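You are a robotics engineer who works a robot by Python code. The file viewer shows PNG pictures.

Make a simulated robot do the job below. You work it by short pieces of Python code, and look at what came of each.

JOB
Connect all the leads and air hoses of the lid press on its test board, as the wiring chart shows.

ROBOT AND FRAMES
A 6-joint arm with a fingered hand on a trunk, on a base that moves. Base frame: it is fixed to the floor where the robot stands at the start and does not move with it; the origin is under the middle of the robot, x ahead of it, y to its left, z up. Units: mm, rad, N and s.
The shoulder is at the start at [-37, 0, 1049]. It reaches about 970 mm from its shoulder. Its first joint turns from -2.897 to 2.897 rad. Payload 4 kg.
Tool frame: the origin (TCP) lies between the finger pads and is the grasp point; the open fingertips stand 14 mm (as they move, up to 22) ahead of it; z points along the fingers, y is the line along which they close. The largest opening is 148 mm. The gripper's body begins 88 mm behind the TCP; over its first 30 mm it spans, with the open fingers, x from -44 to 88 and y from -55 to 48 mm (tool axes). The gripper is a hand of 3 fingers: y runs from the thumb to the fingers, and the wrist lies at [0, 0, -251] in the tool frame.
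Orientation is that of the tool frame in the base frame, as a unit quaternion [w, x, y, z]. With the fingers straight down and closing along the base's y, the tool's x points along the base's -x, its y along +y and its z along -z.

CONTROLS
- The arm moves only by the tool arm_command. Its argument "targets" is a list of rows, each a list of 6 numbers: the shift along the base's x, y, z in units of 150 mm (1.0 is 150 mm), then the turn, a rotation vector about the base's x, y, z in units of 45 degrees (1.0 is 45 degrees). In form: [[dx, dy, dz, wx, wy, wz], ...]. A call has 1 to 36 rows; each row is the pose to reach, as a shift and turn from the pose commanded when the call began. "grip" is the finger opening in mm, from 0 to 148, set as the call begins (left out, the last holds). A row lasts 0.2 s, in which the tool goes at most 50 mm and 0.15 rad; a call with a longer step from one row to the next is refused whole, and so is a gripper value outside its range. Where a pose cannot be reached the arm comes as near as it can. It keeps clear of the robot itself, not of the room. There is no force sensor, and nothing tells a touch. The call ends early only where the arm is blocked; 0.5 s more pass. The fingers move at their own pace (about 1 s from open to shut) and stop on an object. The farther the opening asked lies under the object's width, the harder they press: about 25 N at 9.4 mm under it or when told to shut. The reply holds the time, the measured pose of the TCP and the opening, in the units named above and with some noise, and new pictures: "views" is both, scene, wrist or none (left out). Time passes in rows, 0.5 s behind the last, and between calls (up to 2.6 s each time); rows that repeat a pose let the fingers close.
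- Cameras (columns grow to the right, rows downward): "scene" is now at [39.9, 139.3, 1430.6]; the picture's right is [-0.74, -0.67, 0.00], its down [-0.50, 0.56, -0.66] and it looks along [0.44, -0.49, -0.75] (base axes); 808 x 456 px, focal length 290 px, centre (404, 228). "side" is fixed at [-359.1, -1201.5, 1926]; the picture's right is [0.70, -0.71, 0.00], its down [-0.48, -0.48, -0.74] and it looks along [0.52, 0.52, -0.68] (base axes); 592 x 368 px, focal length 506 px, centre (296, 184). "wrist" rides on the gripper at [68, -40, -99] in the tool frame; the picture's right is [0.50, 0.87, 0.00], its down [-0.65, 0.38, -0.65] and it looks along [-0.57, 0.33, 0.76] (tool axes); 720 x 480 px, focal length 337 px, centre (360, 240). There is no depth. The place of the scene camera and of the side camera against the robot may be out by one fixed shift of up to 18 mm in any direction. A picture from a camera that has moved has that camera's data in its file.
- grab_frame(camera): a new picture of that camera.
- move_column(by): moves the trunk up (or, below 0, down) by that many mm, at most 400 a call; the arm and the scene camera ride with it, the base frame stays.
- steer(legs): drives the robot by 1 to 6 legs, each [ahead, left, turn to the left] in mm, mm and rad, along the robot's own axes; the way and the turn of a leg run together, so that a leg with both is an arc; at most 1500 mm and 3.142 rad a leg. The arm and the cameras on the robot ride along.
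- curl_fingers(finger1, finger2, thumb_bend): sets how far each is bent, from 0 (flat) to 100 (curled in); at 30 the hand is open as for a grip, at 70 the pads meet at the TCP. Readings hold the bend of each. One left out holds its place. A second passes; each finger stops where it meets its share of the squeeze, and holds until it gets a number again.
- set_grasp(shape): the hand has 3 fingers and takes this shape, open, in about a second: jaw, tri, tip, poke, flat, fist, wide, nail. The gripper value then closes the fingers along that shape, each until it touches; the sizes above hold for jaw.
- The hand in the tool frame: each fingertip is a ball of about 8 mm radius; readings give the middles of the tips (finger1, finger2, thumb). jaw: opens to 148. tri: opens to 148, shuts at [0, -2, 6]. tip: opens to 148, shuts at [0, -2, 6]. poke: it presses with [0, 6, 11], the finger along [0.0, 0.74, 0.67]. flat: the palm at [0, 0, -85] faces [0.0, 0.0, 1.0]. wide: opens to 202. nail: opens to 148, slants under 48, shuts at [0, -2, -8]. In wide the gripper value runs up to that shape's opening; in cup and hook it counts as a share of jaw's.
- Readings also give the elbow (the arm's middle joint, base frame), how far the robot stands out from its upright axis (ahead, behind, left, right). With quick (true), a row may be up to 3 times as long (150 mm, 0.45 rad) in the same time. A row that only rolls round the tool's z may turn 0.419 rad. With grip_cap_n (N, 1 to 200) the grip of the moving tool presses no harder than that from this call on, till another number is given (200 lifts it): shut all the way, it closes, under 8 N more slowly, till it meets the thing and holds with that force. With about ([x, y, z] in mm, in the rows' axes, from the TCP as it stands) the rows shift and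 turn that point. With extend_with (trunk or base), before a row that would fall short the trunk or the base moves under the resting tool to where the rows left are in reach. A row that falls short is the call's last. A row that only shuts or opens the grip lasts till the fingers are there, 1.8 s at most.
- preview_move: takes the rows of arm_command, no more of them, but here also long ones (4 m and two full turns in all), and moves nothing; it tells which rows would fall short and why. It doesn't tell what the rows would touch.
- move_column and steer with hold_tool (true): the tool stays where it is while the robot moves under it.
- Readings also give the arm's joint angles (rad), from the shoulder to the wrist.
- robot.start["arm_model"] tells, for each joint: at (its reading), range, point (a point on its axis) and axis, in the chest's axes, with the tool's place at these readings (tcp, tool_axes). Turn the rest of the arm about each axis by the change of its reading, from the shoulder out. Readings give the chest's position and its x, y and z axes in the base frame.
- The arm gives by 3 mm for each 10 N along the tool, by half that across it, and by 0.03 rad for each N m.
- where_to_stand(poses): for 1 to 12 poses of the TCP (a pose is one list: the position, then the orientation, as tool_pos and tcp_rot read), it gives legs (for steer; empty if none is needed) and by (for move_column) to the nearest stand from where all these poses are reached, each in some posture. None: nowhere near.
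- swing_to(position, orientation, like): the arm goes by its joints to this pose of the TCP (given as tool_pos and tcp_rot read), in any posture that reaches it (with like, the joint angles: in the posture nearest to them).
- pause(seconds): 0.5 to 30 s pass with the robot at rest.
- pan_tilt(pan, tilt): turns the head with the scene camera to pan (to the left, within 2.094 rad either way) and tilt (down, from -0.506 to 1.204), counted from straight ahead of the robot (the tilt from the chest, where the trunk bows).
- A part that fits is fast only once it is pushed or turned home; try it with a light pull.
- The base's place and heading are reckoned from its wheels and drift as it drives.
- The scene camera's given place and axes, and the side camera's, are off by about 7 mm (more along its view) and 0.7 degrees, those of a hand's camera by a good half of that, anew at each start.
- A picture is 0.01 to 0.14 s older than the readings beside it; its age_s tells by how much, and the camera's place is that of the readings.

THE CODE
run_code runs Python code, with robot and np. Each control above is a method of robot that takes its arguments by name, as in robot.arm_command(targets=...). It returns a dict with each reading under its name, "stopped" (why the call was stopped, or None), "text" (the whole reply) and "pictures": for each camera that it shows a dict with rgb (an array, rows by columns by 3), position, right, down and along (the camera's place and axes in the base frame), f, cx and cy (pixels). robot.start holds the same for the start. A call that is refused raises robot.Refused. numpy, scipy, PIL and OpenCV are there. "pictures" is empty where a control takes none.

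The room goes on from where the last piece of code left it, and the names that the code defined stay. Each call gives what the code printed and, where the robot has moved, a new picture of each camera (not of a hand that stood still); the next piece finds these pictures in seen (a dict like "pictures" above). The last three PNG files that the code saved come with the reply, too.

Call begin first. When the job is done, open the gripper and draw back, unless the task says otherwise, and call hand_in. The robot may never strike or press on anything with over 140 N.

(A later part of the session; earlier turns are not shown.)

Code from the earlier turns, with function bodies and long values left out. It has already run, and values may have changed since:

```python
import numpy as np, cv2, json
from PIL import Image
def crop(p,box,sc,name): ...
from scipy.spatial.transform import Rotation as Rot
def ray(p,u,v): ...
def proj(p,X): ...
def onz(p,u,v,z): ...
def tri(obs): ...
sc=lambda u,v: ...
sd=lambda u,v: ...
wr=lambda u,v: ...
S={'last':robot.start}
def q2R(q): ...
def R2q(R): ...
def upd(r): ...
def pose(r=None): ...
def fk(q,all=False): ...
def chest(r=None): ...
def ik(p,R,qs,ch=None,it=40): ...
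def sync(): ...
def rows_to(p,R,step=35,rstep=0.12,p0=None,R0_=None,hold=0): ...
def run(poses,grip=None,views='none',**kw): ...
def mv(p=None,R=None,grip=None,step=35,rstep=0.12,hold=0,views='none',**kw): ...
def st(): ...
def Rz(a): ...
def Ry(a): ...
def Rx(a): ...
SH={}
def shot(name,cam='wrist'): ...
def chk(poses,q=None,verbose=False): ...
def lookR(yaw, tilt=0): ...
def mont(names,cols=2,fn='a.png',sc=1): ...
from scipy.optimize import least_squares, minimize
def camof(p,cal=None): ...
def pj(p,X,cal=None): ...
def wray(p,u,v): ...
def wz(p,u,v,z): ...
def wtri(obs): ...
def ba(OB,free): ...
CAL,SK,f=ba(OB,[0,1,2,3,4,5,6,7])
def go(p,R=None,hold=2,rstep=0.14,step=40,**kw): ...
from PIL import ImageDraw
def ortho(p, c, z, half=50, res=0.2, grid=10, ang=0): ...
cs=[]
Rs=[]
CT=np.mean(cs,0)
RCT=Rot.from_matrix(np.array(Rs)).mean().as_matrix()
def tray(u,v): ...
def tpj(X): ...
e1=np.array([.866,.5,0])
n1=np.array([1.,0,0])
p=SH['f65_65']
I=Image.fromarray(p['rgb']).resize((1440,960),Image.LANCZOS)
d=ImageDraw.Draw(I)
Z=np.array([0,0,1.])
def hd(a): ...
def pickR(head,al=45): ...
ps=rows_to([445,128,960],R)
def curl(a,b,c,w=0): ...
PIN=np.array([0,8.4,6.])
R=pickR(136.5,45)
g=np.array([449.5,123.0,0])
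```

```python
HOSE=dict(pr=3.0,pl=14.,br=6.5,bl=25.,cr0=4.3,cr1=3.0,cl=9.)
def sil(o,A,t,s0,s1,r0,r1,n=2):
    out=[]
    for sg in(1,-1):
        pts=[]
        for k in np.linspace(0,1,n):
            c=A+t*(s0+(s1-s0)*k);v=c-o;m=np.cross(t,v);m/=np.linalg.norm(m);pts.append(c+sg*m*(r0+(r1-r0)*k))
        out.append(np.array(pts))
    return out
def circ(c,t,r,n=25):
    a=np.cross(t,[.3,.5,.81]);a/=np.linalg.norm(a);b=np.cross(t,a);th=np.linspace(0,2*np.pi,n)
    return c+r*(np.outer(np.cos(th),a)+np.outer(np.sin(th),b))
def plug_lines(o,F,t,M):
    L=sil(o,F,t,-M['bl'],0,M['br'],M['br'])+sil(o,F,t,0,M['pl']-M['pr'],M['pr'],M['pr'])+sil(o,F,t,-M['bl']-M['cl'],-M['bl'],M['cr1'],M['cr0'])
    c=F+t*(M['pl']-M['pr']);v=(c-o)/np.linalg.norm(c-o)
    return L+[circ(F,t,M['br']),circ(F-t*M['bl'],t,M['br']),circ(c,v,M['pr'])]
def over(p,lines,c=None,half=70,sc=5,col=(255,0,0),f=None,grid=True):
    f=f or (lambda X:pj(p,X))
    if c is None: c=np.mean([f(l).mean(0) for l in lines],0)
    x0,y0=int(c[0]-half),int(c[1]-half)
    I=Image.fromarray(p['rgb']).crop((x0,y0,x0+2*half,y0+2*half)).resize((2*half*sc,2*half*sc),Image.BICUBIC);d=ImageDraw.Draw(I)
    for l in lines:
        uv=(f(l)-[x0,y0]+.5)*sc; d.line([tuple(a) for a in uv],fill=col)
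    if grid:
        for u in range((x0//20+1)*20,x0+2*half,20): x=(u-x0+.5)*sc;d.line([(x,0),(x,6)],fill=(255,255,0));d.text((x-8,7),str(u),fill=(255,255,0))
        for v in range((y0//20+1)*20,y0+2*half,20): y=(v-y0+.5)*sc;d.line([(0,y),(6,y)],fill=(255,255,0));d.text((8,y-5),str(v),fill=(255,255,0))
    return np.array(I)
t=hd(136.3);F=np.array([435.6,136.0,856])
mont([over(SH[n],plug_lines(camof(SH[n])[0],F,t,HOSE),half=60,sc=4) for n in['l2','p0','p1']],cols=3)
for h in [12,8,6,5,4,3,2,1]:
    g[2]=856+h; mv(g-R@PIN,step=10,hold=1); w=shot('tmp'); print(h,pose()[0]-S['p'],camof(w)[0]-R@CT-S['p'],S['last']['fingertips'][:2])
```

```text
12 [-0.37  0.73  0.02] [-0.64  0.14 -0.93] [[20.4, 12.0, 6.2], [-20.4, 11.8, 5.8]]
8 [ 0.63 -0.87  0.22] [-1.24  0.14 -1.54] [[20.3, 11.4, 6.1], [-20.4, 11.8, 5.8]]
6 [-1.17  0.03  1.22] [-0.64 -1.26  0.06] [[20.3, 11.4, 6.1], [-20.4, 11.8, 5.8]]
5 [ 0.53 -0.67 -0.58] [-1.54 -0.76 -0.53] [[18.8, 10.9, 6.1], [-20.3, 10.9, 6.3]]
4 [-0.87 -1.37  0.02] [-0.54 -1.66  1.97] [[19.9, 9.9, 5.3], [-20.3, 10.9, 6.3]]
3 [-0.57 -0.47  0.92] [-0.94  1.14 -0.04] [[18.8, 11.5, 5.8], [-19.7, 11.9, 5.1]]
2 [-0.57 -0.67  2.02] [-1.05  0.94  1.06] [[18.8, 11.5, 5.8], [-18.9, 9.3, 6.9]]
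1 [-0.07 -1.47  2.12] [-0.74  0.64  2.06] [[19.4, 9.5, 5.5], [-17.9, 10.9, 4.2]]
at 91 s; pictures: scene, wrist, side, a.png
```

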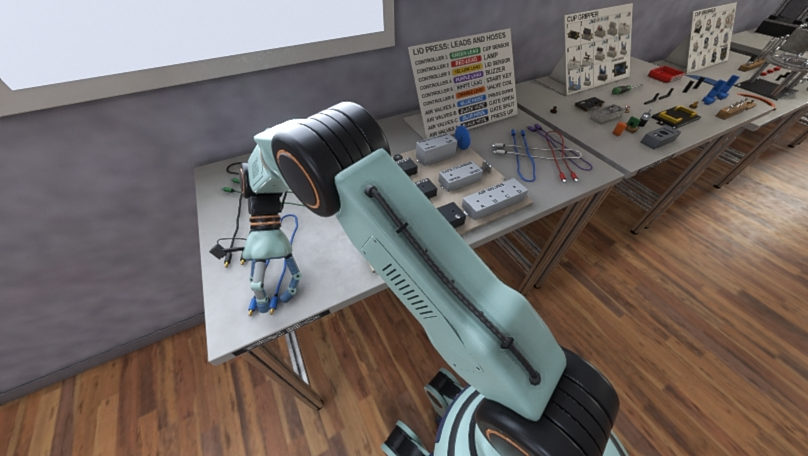

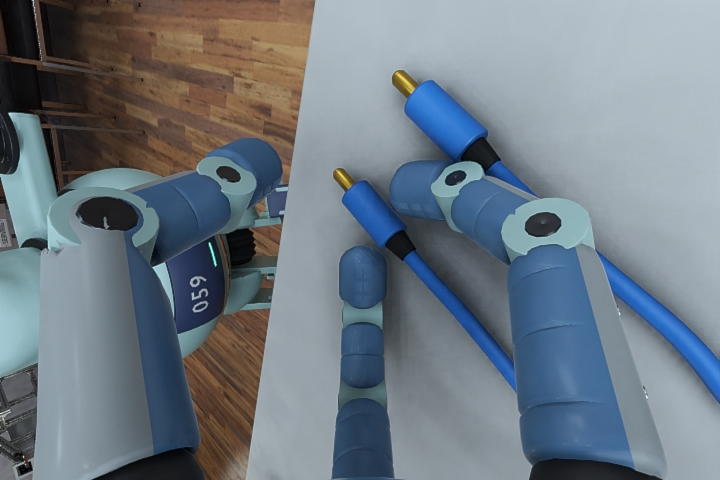

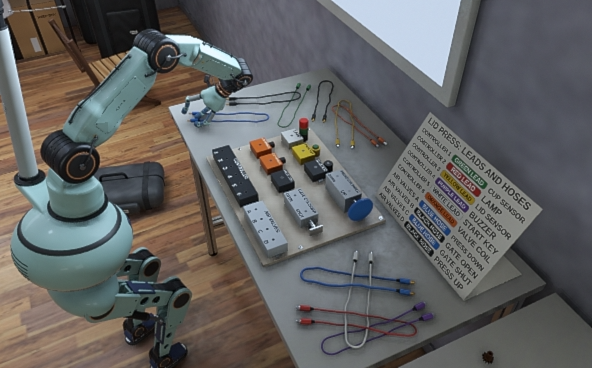

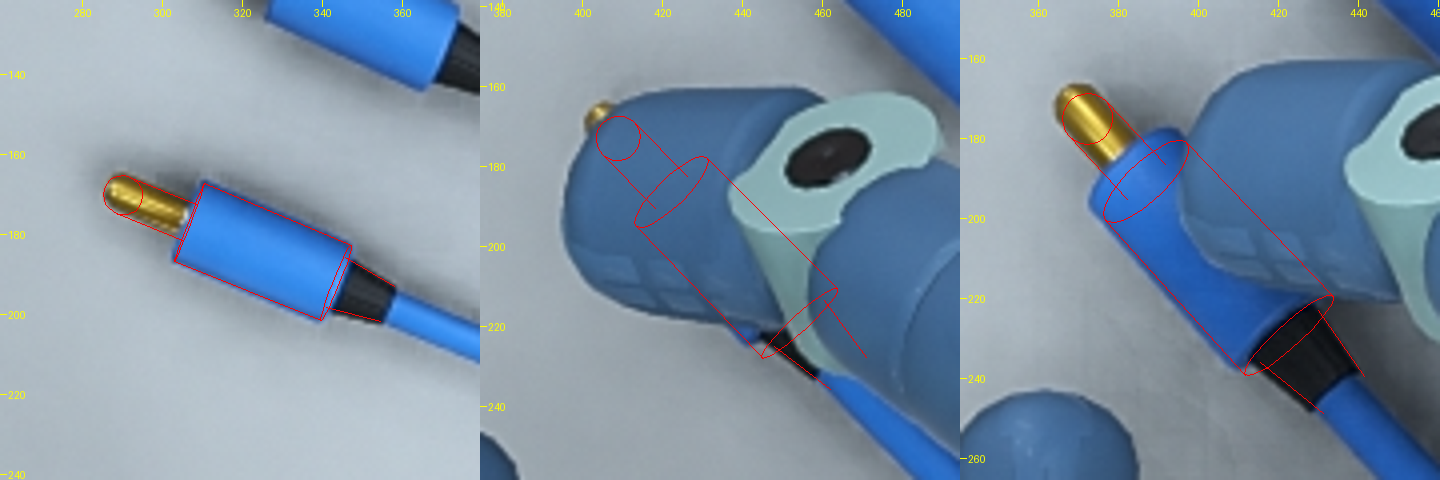

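```python
g[2]=856+3; mv(g-R@PIN,hold=1)
curl(70,70,None,w=1); st(); a=shot('g0')
g[2]=856+25; mv(g-R@PIN,step=6,hold=2); st(); b=shot('g1'); print(S['last']['fingertips'],S['last']['bend'])
def zoom(p,box=(240,90,520,330),sc=2.5):
    I=Image.fromarray(p['rgb']).crop(box); return np.array(I.resize((int(I.width*sc),int(I.height*sc)),Image.BICUBIC))
mont([zoom(a),zoom(b)])
```

```text
bend [68.0, 65.0, 52.0] [[10.2, 1.9, 8.5], [-15.5, 7.4, 7.7], [0.1, -40.9, 6.3]] 29.3
t 93.8 pos [448.2 123.8 869.4] err [-0.07 -0.37  0.22] rerr [-0.19 -0.27  0.12] g 29.3 q [-0.005, 0.757, 0.0, 1.328, 0.506, 1.508, 0.56]
t 95.0 pos [447.7 122.5 891. ] err [-0.57 -1.67 -0.18] rerr [-0.19 -0.27  0.12] g 28.7 q [-0.003, 0.721, 0.0, 1.332, 0.504, 1.538, 0.576]
[[9.1, 0.6, 8.0], [-15.9, 8.1, 8.0], [0.1, -40.9, 6.3]] [69.0, 64.0, 52.0]
at 95 s; pictures: scene, wrist, side, a.png
```

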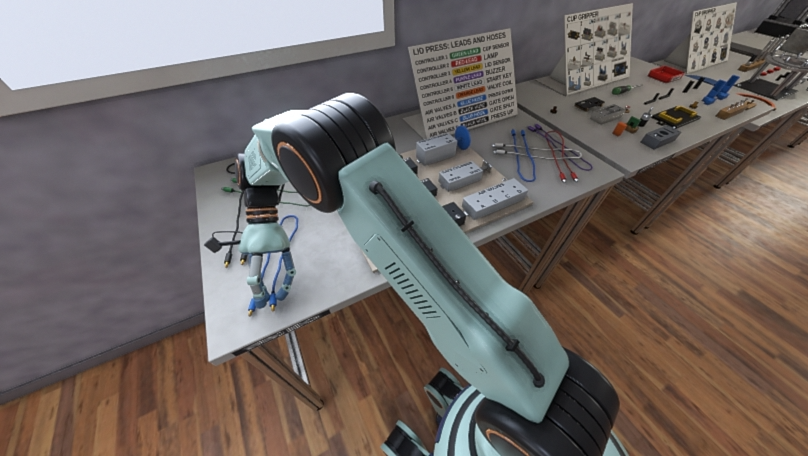

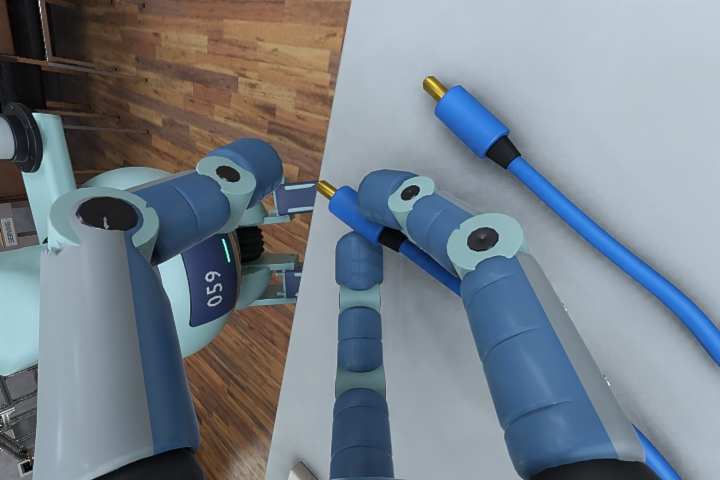

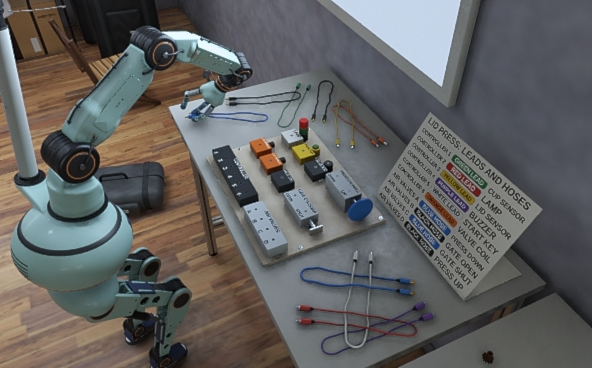

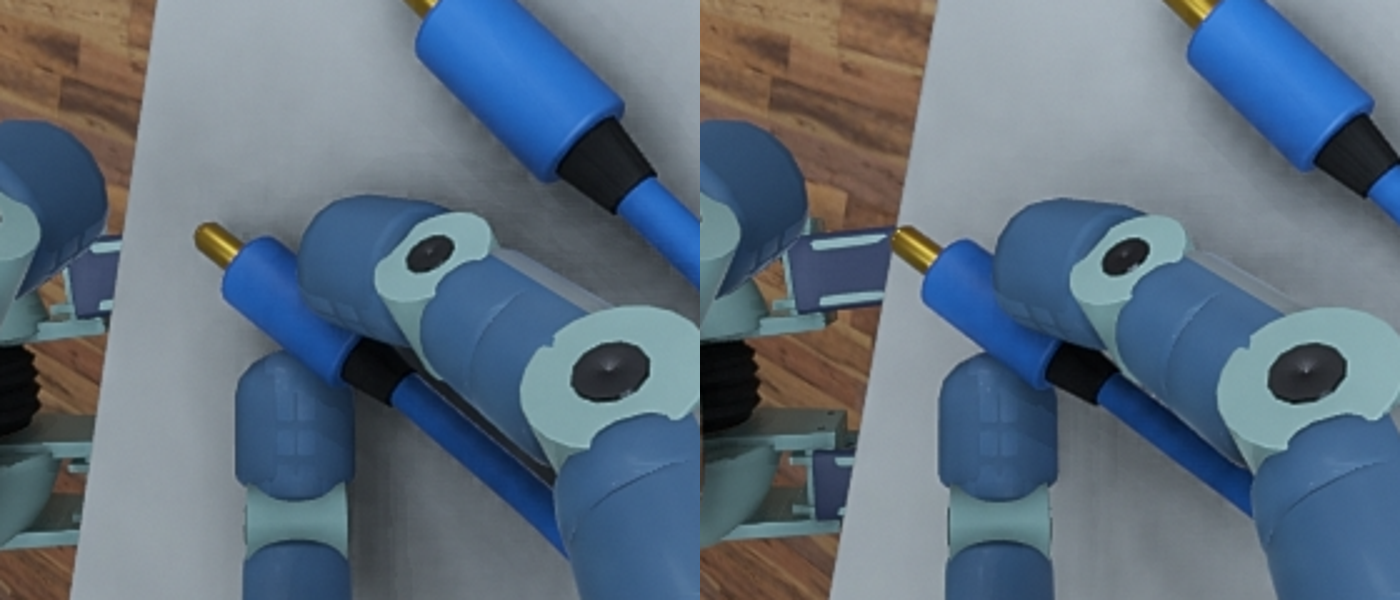

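```python
ims=[]
for c in [60,63,65,67,69,71]:
    curl(None,None,c); ims.append(zoom(shot('t%d'%c),sc=1.8))
mont(ims,cols=3)
```

```text
bend [68.0, 67.0, 60.0] [[7.3, 12.1, 5.9], [-10.3, 7.0, 6.6], [0.2, -25.8, 6.3]] 24.2
bend [68.0, 67.0, 63.0] [[7.3, 12.1, 5.9], [-10.3, 7.0, 6.6], [-0.6, -21.8, 5.6]] 18.8
bend [68.0, 67.0, 65.0] [[7.3, 12.1, 5.9], [-10.3, 7.0, 6.6], [0.3, -16.9, 5.7]] 14.8
bend [68.0, 67.0, 67.0] [[7.3, 12.1, 5.9], [-10.3, 7.0, 6.6], [0.2, -13.9, 6.2]] 11.4
bend [68.0, 67.0, 69.0] [[7.3, 12.1, 5.9], [-10.3, 7.0, 6.6], [-0.2, -9.7, 6.0]] 7.7
bend [68.0, 67.0, 70.0] [[7.3, 12.1, 5.9], [-10.3, 7.0, 6.6], [0.0, -6.0, 4.3]] 4.2
at 100 s; pictures: scene, wrist, side, a.png
```

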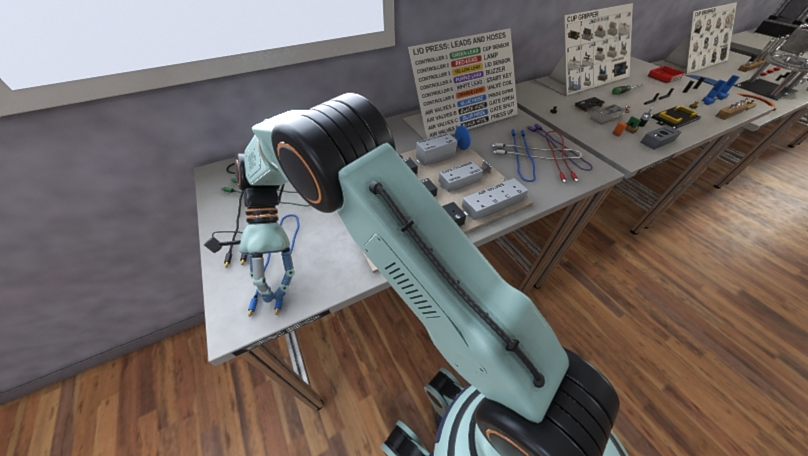

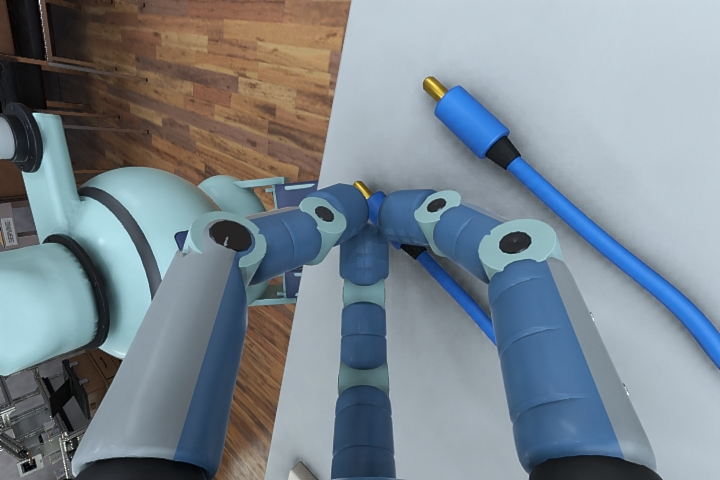

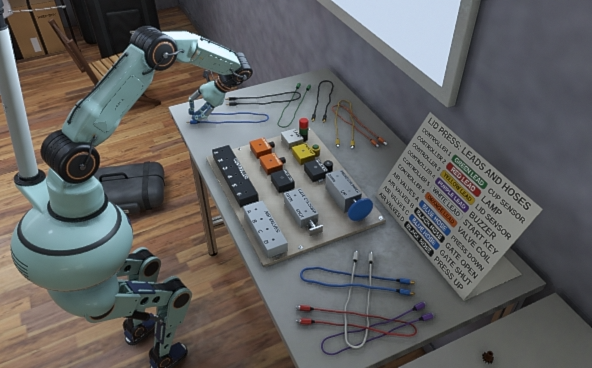

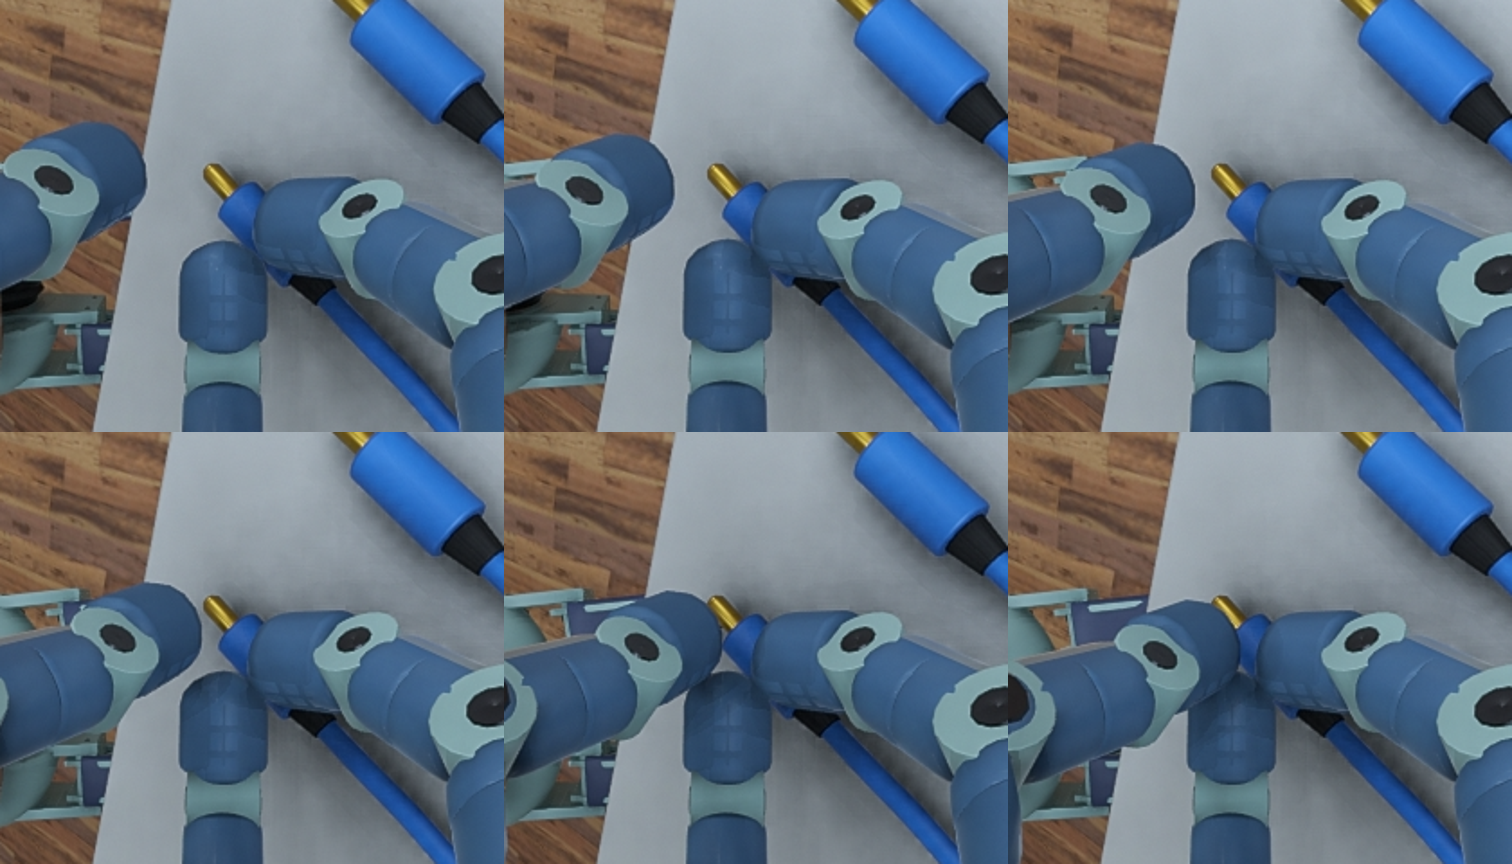

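```python
curl(62,62,55,w=0.5)
def edgepts(o,F,t,M,parts='bpfr'):
    P=[];N=[]   # 3D point, and a point 1 mm outward
    def side(s0,s1,r0,r1,n):
        a=sil(o,F,t,s0,s1,r0,r1,n);b=sil(o,F,t,s0,s1,r0+1,r1+1,n)
        for x,y in zip(a,b): P.extend(x);N.extend(y)
    if 'b' in parts: side(-M['bl']+1.5,-1.5,M['br'],M['br'],12)
    v=(F-o)/np.linalg.norm(F-o); c=v@t; m=np.cross(t,v);m/=np.linalg.norm(m); w=np.cross(m,t) # w: away from camera
    if 'p' in parts:
        s0=1+max(0,c/np.sqrt(1-c*c))*M['br']
        if s0<M['pl']-M['pr']: side(s0,M['pl']-M['pr'],M['pr'],M['pr'],5)
        else: side(M['pl']-M['pr'],M['pl']-M['pr'],M['pr'],M['pr'],5)
        cc=F+t*(M['pl']-M['pr']);e=t-c*v;e/=np.linalg.norm(e)
        for a in np.radians([-60,-30,0,30,60]):
            dd=np.cos(a)*e+np.sin(a)*m;P.append(cc+dd*M['pr']);N.append(cc+dd*(M['pr']+1))
    if 'f' in parts:
        for a in np.radians([-65,-50,-35,35,50,65]):
            X=F+M['br']*(-np.cos(a)*w+np.sin(a)*m);P.append(X);N.append(X+t)
    if 'r' in parts:
        for a in np.radians([-65,-50,50,65]):
            X=F-t*M['bl']+M['br']*((1 if c>0 else -1)*np.cos(a)*w+np.sin(a)*m);P.append(X);N.append(X-t)
    return np.array(P),np.array(N)
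def lab(p):
    if 'lab' not in p: p['lab']=cv2.GaussianBlur(cv2.cvtColor(np.ascontiguousarray(p['rgb']),cv2.COLOR_RGB2LAB).astype(np.float32),(0,0),0.7)
    return p['lab']
def efit(obs,par,x0,sig,rng=(7,5,3,2.5),parts='bpfr',extra=None):
    # obs: list of (pic, origin, projector); par(x)->F,t,M
    x=np.array(x0,float);sig=np.array(sig,float)
    for rg in rng:
        T=[]
        for p,o,f in obs:
            F,t,M=par(x);P,N=edgepts(o,F,t,M,parts);a=f(P);n=f(N)-a;n/=np.linalg.norm(n,axis=1)[:,None]
            ss=np.arange(-rg-1,rg+1.01,.25);uv=(a[:,None]+ss[None,:,None]*n[:,None]).astype(np.float32)
            v=cv2.remap(lab(p),uv[...,0],uv[...,1],cv2.INTER_LINEAR);gq=np.linalg.norm(v[:,8:]-v[:,:-8],axis=2);s2=ss[4:-4]
            k=(gq*np.exp(-.5*(s2/(rg*.9))**2)).argmax(1);w=np.clip(gq[np.arange(len(k)),k]/25,0,1)
            T.append((a+s2[k][:,None]*n,n,w))
        def res(y):
            F,t,M=par(y);r=[((f(edgepts(o,F,t,M,parts)[0])-q)*n).sum(1)*w for (p,o,f),(q,n,w) in zip(obs,T)]
            return np.concatenate(r+[(y-x0)/sig]+([extra(y)] if extra else []))
        fz=least_squares(res,x,loss='cauchy',f_scale=0.8);x=fz.x
    return x,np.median(np.abs(fz.fun))
wobs=lambda p:(p,camof(p)[0],lambda X:pj(p,X))
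tobs=lambda p:(p,CT,tpj)
# dimensions of the hose plug from the earlier views
def par(x): return np.array(x[:3]),hd(x[3]),dict(HOSE,br=x[4],bl=x[5],pr=x[6],pl=x[7])
for n in ['l2','l3','p1']:
    print(n,efit([wobs(SH[n])],par,[435.6,136,857,136.3,6.5,25,3,14],[5,5,.01,10,2,3,1,3]))
w=shot('p2')
mont([ortho(w,(445,128),857,half=45,res=.2)],cols=1)
```

```text
bend [62.0, 62.0, 55.0] [[20.2, 12.4, 6.0], [-19.8, 10.9, 5.9], [0.1, -35.8, 5.9]] 36.1
l2 (array([435.66, 136.87, 857.  , 135.18,   7.01,  26.11,   1.09,  12.63]), np.float64(0.15740122092849712))
l3 (array([435.16, 135.94, 857.  , 134.57,   6.98,  24.98,   1.04,  12.49]), np.float64(0.22898405844247555))
p1 (array([433.58, 137.14, 857.  , 135.2 ,   5.93,  25.68,   1.98,  13.18]), np.float64(0.16969378553619344))
at 102 s; pictures: scene, wrist, side, a.png
```

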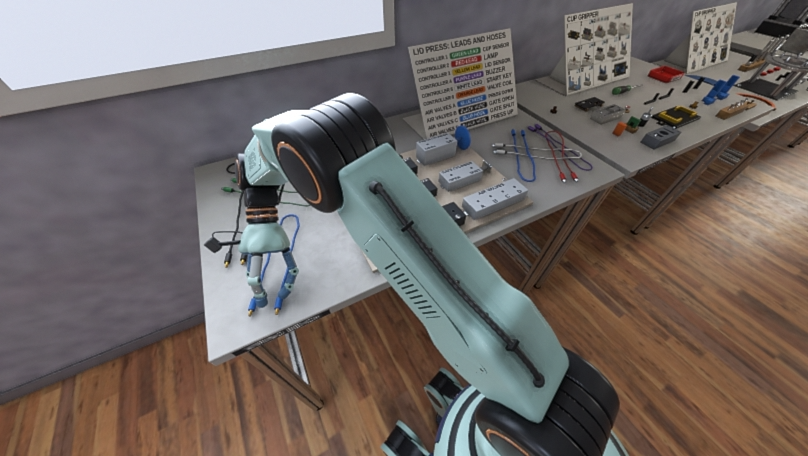

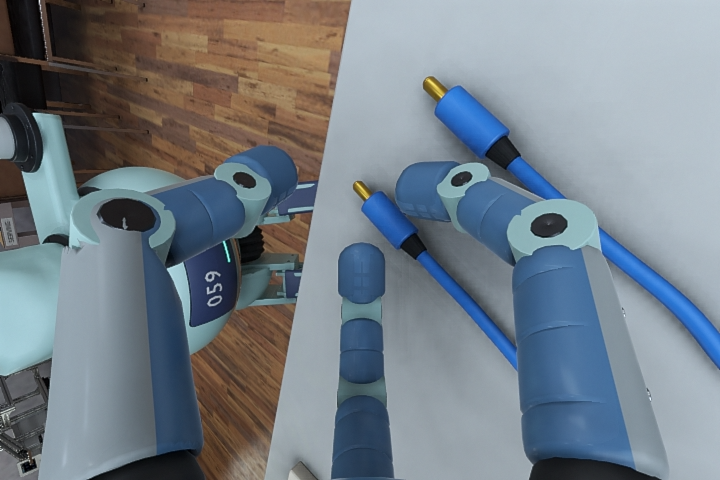

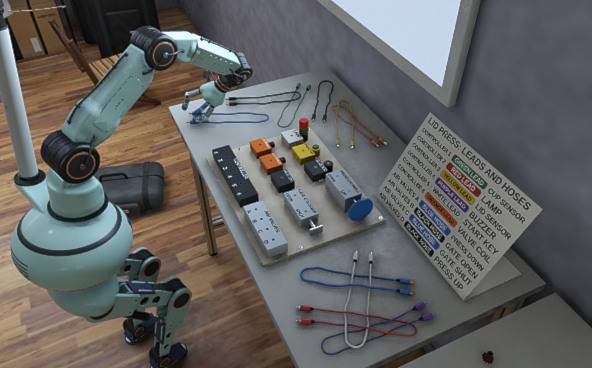

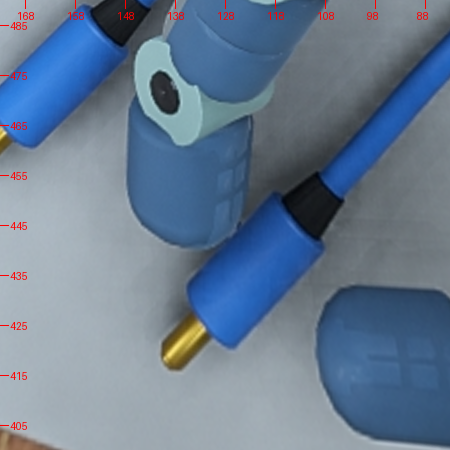

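```python
HOSE=dict(pr=3.0,pl=13.5,br=7.0,bl=26.,cr0=4.5,cr1=3.0,cl=9.)
ZT=850.
def fit_table(p,F,head,M,z=None,show=True):
    z=ZT+M['br'] if z is None else z
    x,e=efit([wobs(p)],lambda x:(np.array([x[0],x[1],z]),hd(x[2]),M),[F[0],F[1],head],[6,6,15],parts='bfr')
    F=np.array([x[0],x[1],z]); print('fit',F,x[2],e)
    return F,x[2],over(p,plug_lines(camof(p)[0],F,hd(x[2]),M),half=55,sc=4)
F,h,im=fit_table(SH['p2'],[426,130],138,HOSE)
R=pickR(h,45); g=F-hd(h)*17
mv(g+[0,0,20]-R@PIN,R); mv(g+[0,0,4]-R@PIN,R,step=6,hold=1)
curl(64,64,None); mv(g+[0,0,2]-R@PIN,R,hold=1)
ims=[zoom(shot('tmp'),sc=1.8)]
curl(65,65,None);curl(66.3,66.3,None,w=.5); ims.append(zoom(shot('tmp'),sc=1.8))
mv(g+[0,0,15]-R@PIN,step=4,hold=2); print(S['last']['fingertips']); ims.append(zoom(shot('tmp'),sc=1.8))
for i in range(3):
    r=upd(robot.pause(seconds=3)); print(r['fingertips'],r['bend']); ims.append(zoom(shot('tmp'),sc=1.8))
mont(ims,cols=3);mont([im],1,'b.png')
```

```text
fit [427.27 130.79 857.  ] 136.81707497656868 0.22259052454869563
bend [64.0, 64.0, 55.0] [[16.9, 9.6, 6.0], [-16.5, 8.4, 6.2], [0.1, -35.8, 5.9]] 33.5
bend [65.0, 65.0, 55.0] [[15.2, 9.2, 6.0], [-14.5, 8.6, 6.0], [0.1, -35.8, 5.9]] 32.3
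bend [66.0, 66.0, 55.0] [[11.9, 6.9, 6.0], [-13.9, 7.5, 6.3], [0.1, -35.8, 5.9]] 29.8
[[11.6, 7.3, 4.1], [-14.2, 7.1, 4.7], [0.1, -35.8, 5.9]]
[[11.6, 7.3, 4.1], [-14.2, 7.1, 4.7], [0.1, -35.8, 5.9]] [67.0, 66.0, 55.0]
[[11.6, 7.3, 4.1], [-14.2, 7.1, 4.7], [0.1, -35.8, 5.9]] [67.0, 66.0, 55.0]
[[11.6, 7.3, 4.1], [-14.2, 7.1, 4.7], [0.1, -35.8, 5.9]] [67.0, 66.0, 55.0]
at 118 s; pictures: scene, wrist, side, a.png, b.png
```

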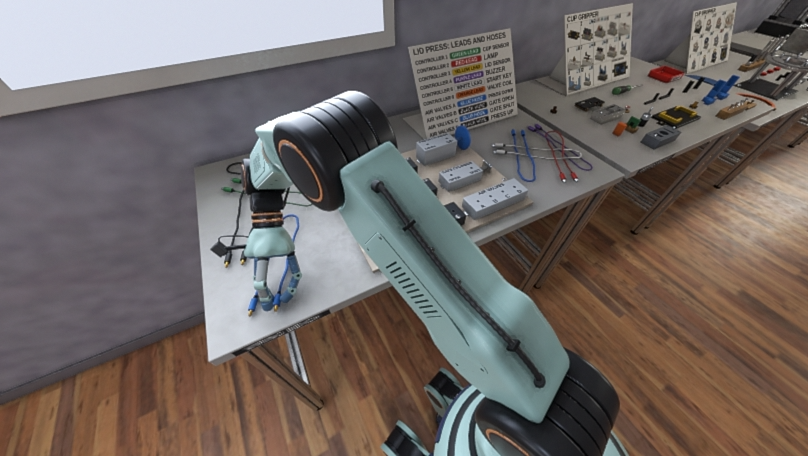

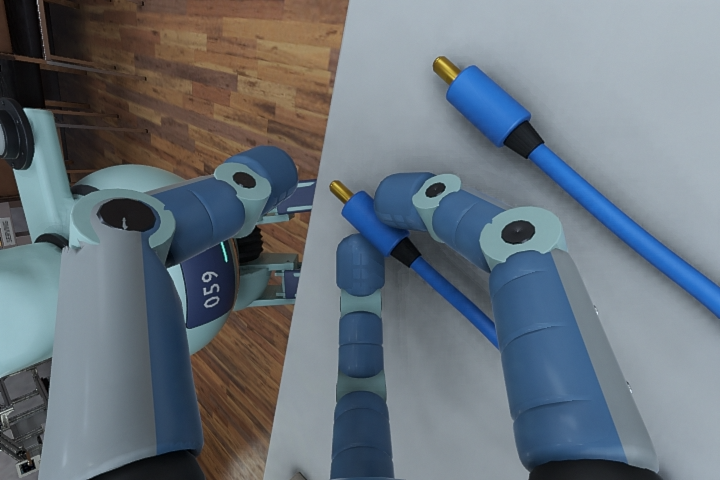

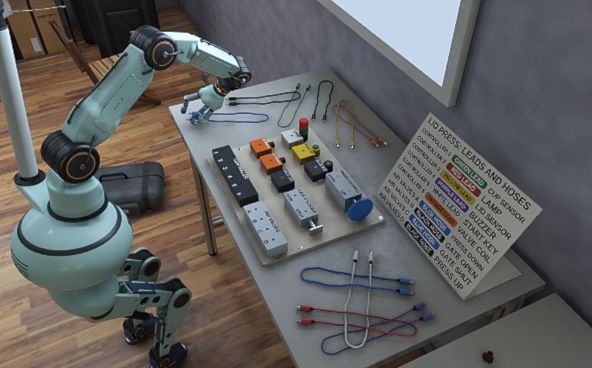

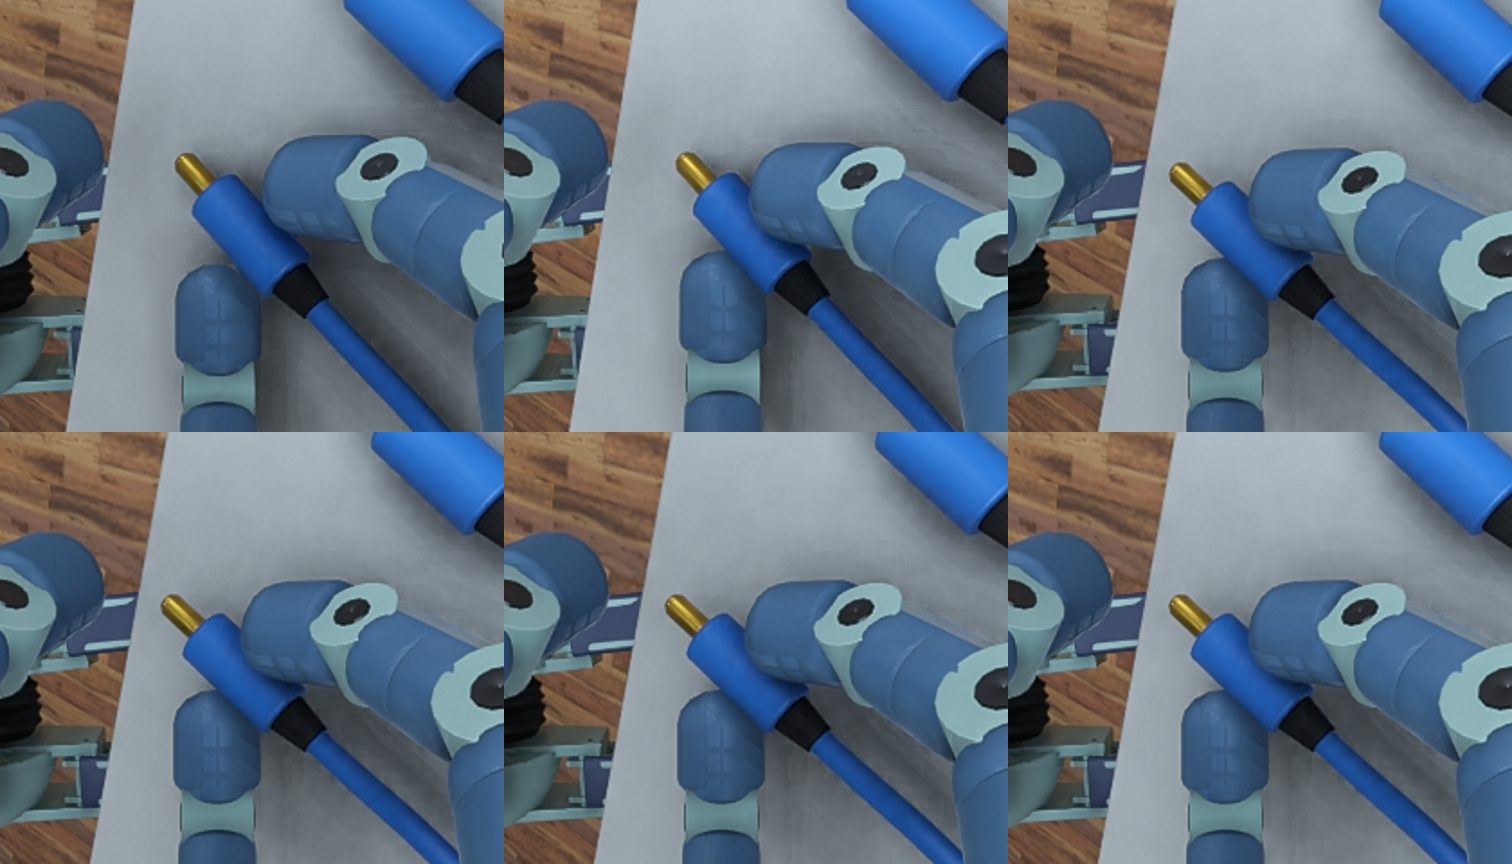

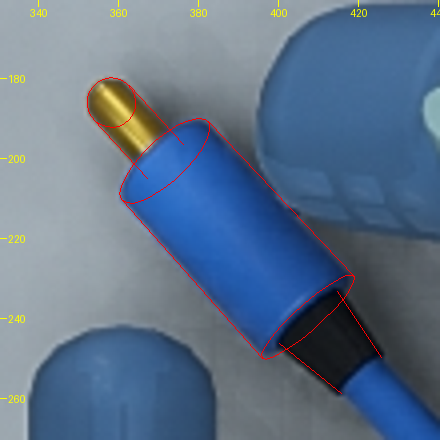

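```python
mv(g+[0,0,24]-R@PIN,step=4,hold=1)
ims=[]
for c in [62,64,66,68,69.5,71]:
    curl(None,None,c); ims.append(zoom(shot('t%d'%c),sc=1.8))
mont(ims,cols=3)
```

```text
bend [66.0, 67.0, 62.0] [[13.4, 8.6, 6.1], [-12.4, 7.2, 6.1], [0.3, -23.0, 5.6]] 18.7
bend [66.0, 66.0, 64.0] [[13.4, 8.6, 6.1], [-12.9, 7.5, 6.6], [-0.8, -19.1, 6.2]] 15.6
bend [66.0, 66.0, 66.0] [[13.4, 8.6, 6.1], [-12.9, 7.5, 6.6], [-0.8, -14.3, 5.4]] 12.0
bend [66.0, 66.0, 68.0] [[13.4, 8.6, 6.1], [-12.9, 7.5, 6.6], [0.1, -12.0, 5.6]] 8.8
bend [66.0, 66.0, 69.0] [[13.4, 8.6, 6.1], [-12.9, 7.5, 6.6], [-0.8, -10.4, 5.6]] 7.3
bend [66.0, 66.0, 71.0] [[13.4, 8.6, 6.1], [-12.9, 7.5, 6.6], [-1.3, -6.6, 5.2]] 4.7
at 124 s; pictures: scene, wrist, side, a.png
```

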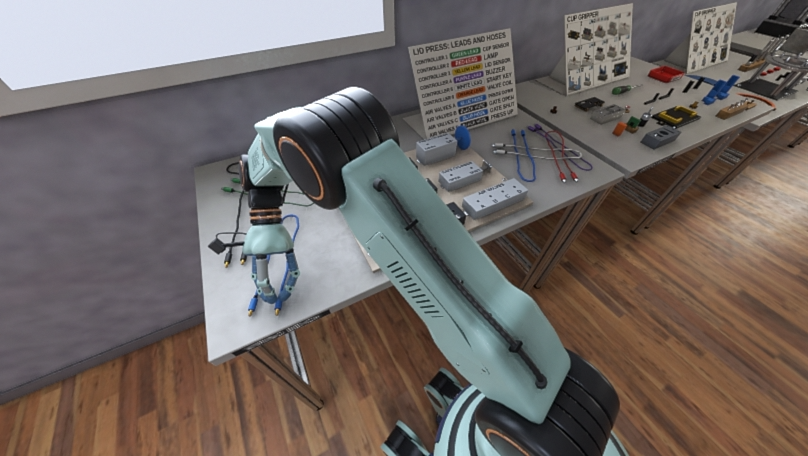

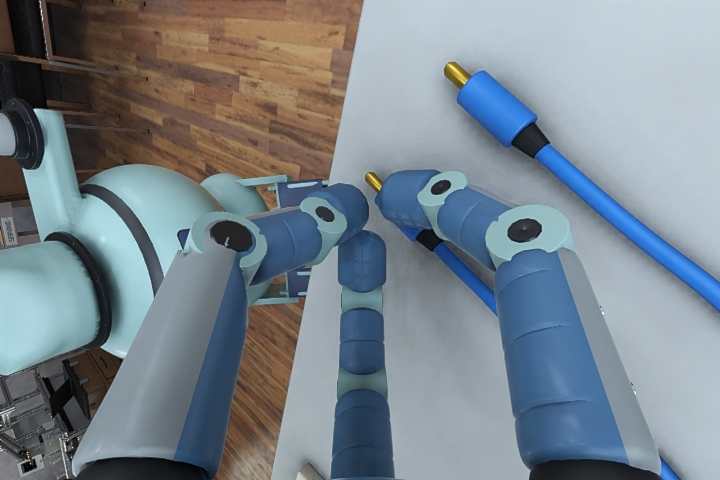

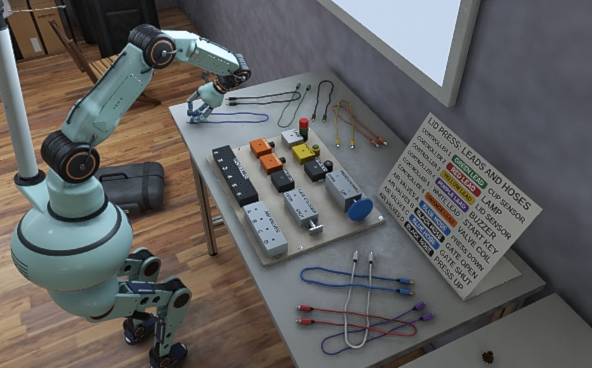

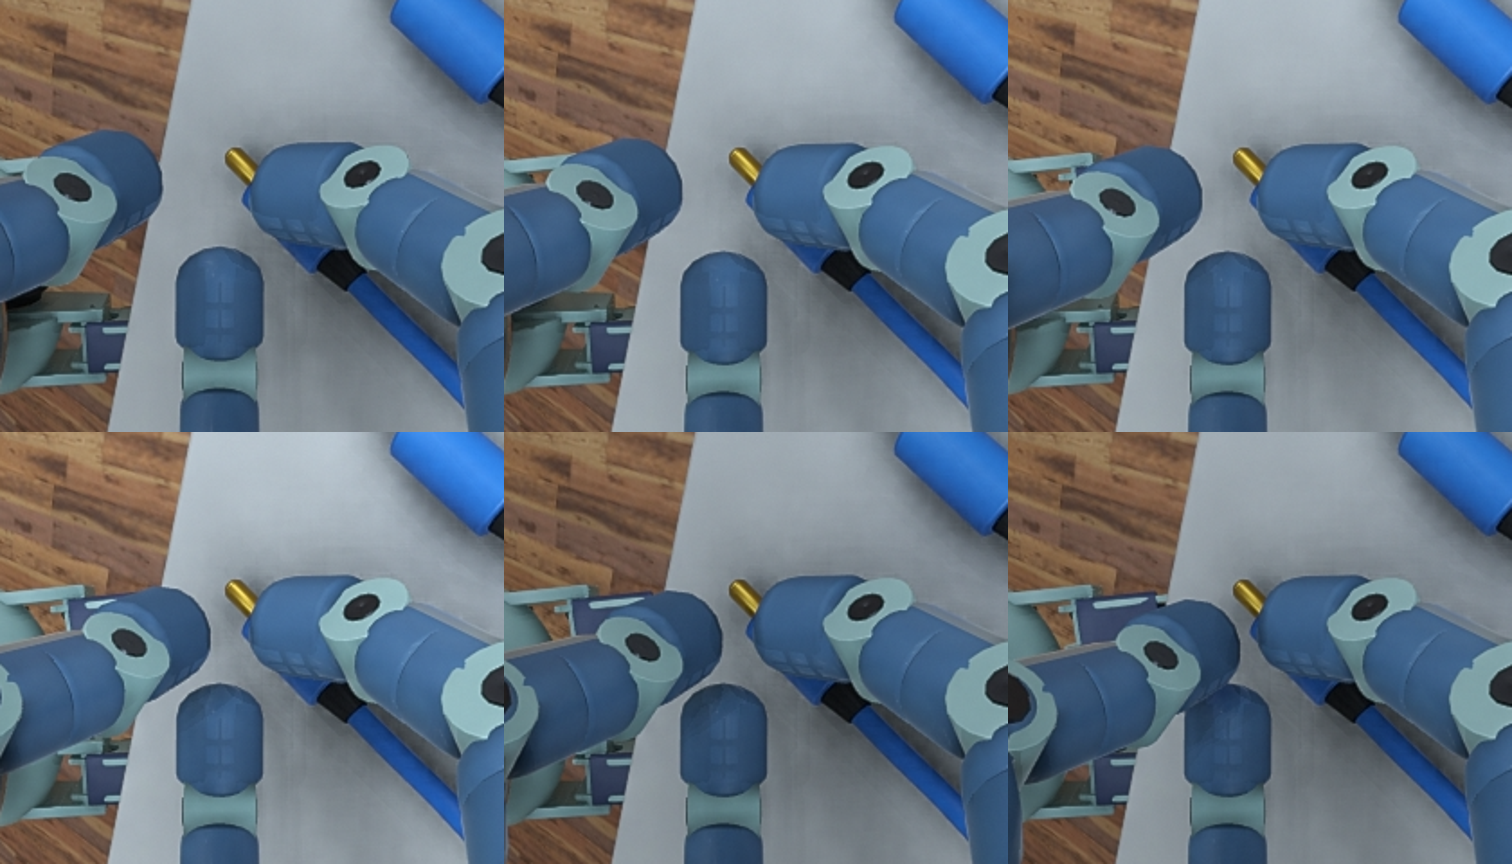

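```python
curl(62,62,55,w=0.5); shot('p3')
# outer blue plug, unmoved in all views
def par(x): return np.array(x[:3]),hd(x[3]),dict(HOSE,br=x[4],bl=x[5])
obs=[wobs(SH[n]) for n in ['l1','l2','l3','p0','p1']]
x,e=efit(obs,par,[464,165,856,136,7,26],[5,5,5,10,2,3],parts='bfr');print(x,e)
obs=[wobs(SH[n]) for n in ['l1','l2','l3','p1']]
x,e=efit(obs,par,[435,136.5,856,136,7,26],[5,5,5,10,2,3],parts='bfr');print(x,e)
def tdir(th,ph): return np.array([np.sin(np.radians(ph)),-np.cos(np.radians(ph))*np.sin(np.radians(th)),np.cos(np.radians(ph))*np.cos(np.radians(th))])
def fit_hand(p,c0,th,ph,M,sig=(0.5,8,8,25,6),s=17,parts='bfr'):
    par=lambda x:(np.array(x[:3])+s*tdir(x[3],x[4]),tdir(x[3],x[4]),M)
    x,e=efit([tobs(p)],par,[*c0,th,ph],sig,parts=parts,rng=(10,7,5,3,2.5))
    F,t,_=par(x); return x,F,t,over(p,plug_lines(CT,F,t,M),f=tpj,half=70,sc=4)
ims=[]
for n in ['g0','g1']:
    p=SH[n];m=p['tips'][:2].mean(0)
    x,F,t,im=fit_hand(p,m+[0,2,2],45,0,HOSE);print(n,x,p['tips'][:2]);ims.append(im)
    for X in p['tips'][:2]:
        d=X-F;d-=t*(d@t);print(d,np.linalg.norm(d))
mont(ims)
```

```text
bend [62.0, 62.0, 55.0] [[19.6, 11.5, 6.6], [-20.1, 11.4, 6.2], [-0.6, -35.0, 5.2]] 35.2
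[462.92 164.98 853.79 135.53   7.06  26.51] 0.2490589160324207
[434.62 136.32 854.97 136.07   7.15  25.94] 0.4043407513741749
g0 [-2.69 10.07 13.66 91.54  7.69] [[ 10.2   1.9   8.5]
 [-15.5   7.4   7.7]]
[11.55  1.69 -4.9 ] 12.662305846673018
[-12.96  -1.59  -5.93] 14.340728041010728
g1 [-3.39 10.68 12.77 72.17  0.57] [[  9.1   0.6   8. ]
 [-15.9   8.1   8. ]]
[12.4  -2.22 -7.3 ] 14.562099657207453
[-12.52  -1.75  -5.04] 13.610149718588273
at 126 s; pictures: scene, wrist, side, a.png
```

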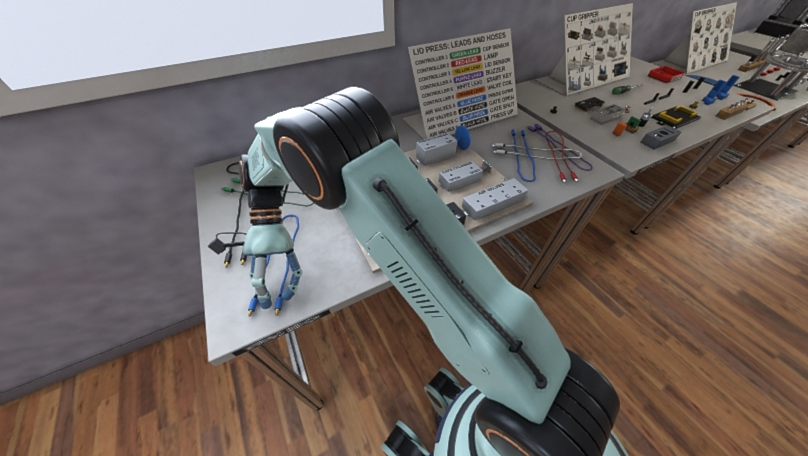

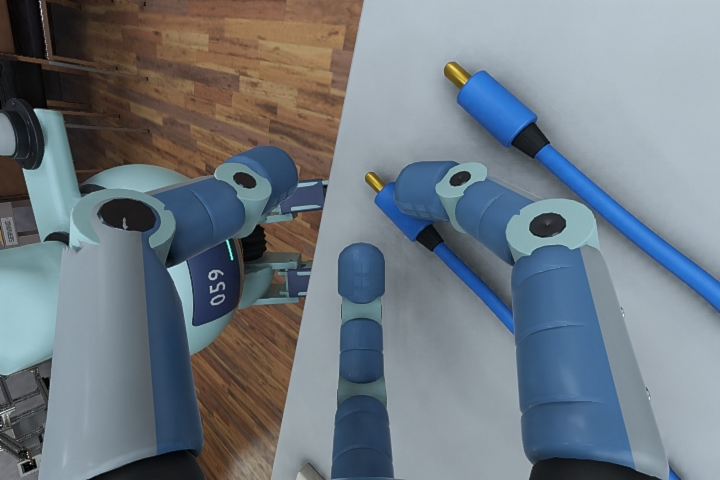

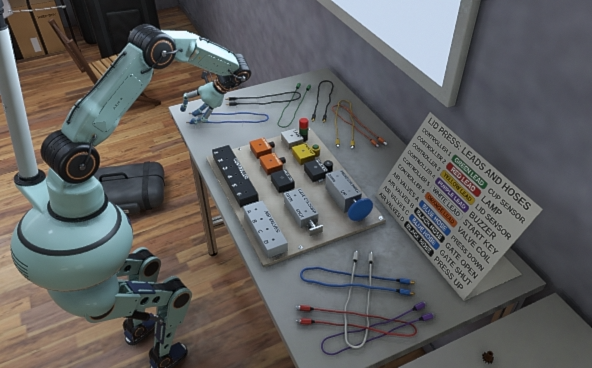

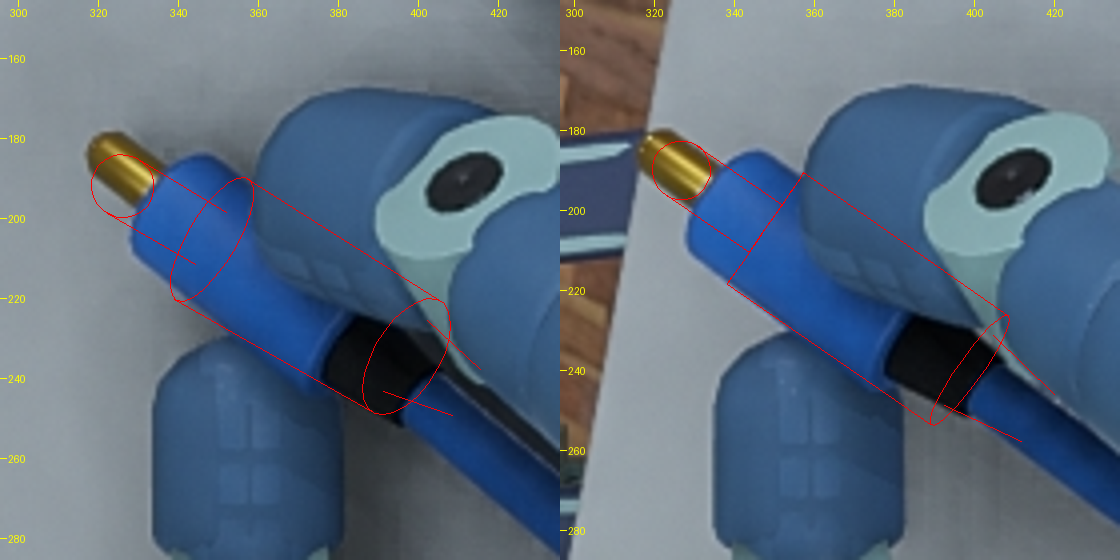

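```python
ZT=847.5
def fshift(a,b,box):
    x0,y0,x1,y1=box
    A=cv2.cvtColor(np.ascontiguousarray(a['rgb'][y0-12:y1+12,x0-12:x1+12]),cv2.COLOR_RGB2GRAY);B=cv2.cvtColor(np.ascontiguousarray(b['rgb'][y0:y1,x0:x1]),cv2.COLOR_RGB2GRAY)
    m=cv2.matchTemplate(A,B,cv2.TM_CCOEFF_NORMED);_,v,_,l=cv2.minMaxLoc(m);x,y=l
    f=lambda u,v_,w:0.5*(u-w)/(u-2*v_+w)
    dx=f(*m[y,x-1:x+2]) if 0<x<24 else 0; dy=f(*m[y-1:y+2,x]) if 0<y<24 else 0
    return np.round([x+dx-12,y+dy-12],1)
spot=np.array([440,40,0.])
mv(S['p']+[0,0,30]); curl(63,63,50,w=.5)
for al in [35,20,5]:
    R=pickR(136,al); TP=np.array([0,10.5,6])
    go(spot+[0,0,ZT+30]-R@TP,R); mv(spot+[0,0,ZT+16]-R@TP,hold=2); ref=shot('ref'); out=[]
    for hh in [13,12,11,10,9,8,7]:
        mv(spot+[0,0,ZT+hh]-R@TP,hold=1); w=shot('tmp'); sft=fshift(w,ref,(442,168,472,194))
        out.append((hh,sft.tolist(),round(float(((pose()[0]+camof(w)[0]-R@CT)/2-S['p'])[2]),1)))
        if np.abs(sft).max()>4: break
    print(al,out); mv(spot+[0,0,ZT+30]-R@TP)
```

```text
bend [63.0, 63.0, 50.0] [[18.4, 10.2, 6.0], [-17.7, 9.7, 5.4], [0.4, -44.9, 6.3]] 43.4
35 [(13, [0.0, 0.0], 0.5), (12, [0.0, 0.0], -0.2), (11, [-0.699999988079071, 0.10000000149011612], -0.1), (10, [-1.0, -0.20000000298023224], 0.5), (9, [4.0, 0.30000001192092896], 1.7), (8, [-12.0, 1.6], 2.1)]
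20 [(13, [0.0, 0.0], -0.2), (12, [-0.10000000149011612, 0.0], 0.0), (11, [-0.800000011920929, 0.10000000149011612], 0.7), (10, [-3.0, 1.2000000476837158], 2.2), (9, [-3.200000047683716, 0.800000011920929], 3.2), (8, [-3.4000000953674316, 0.699999988079071], 5.1), (7, [-0.800000011920929, -1.7999999523162842], 3.3)]
5 [(13, [0.0, 0.0], -1.2), (12, [-1.100000023841858, 0.8999999761581421], 0.8), (11, [-1.2000000476837158, 1.100000023841858], 1.4), (10, [0.20000000298023224, 1.899999976158142], 1.4), (9, [-0.20000000298023224, 1.899999976158142], 1.6), (8, [-5.900000095367432, 2.200000047683716], 3.8)]
at 149 s; pictures: scene, wrist, side
```

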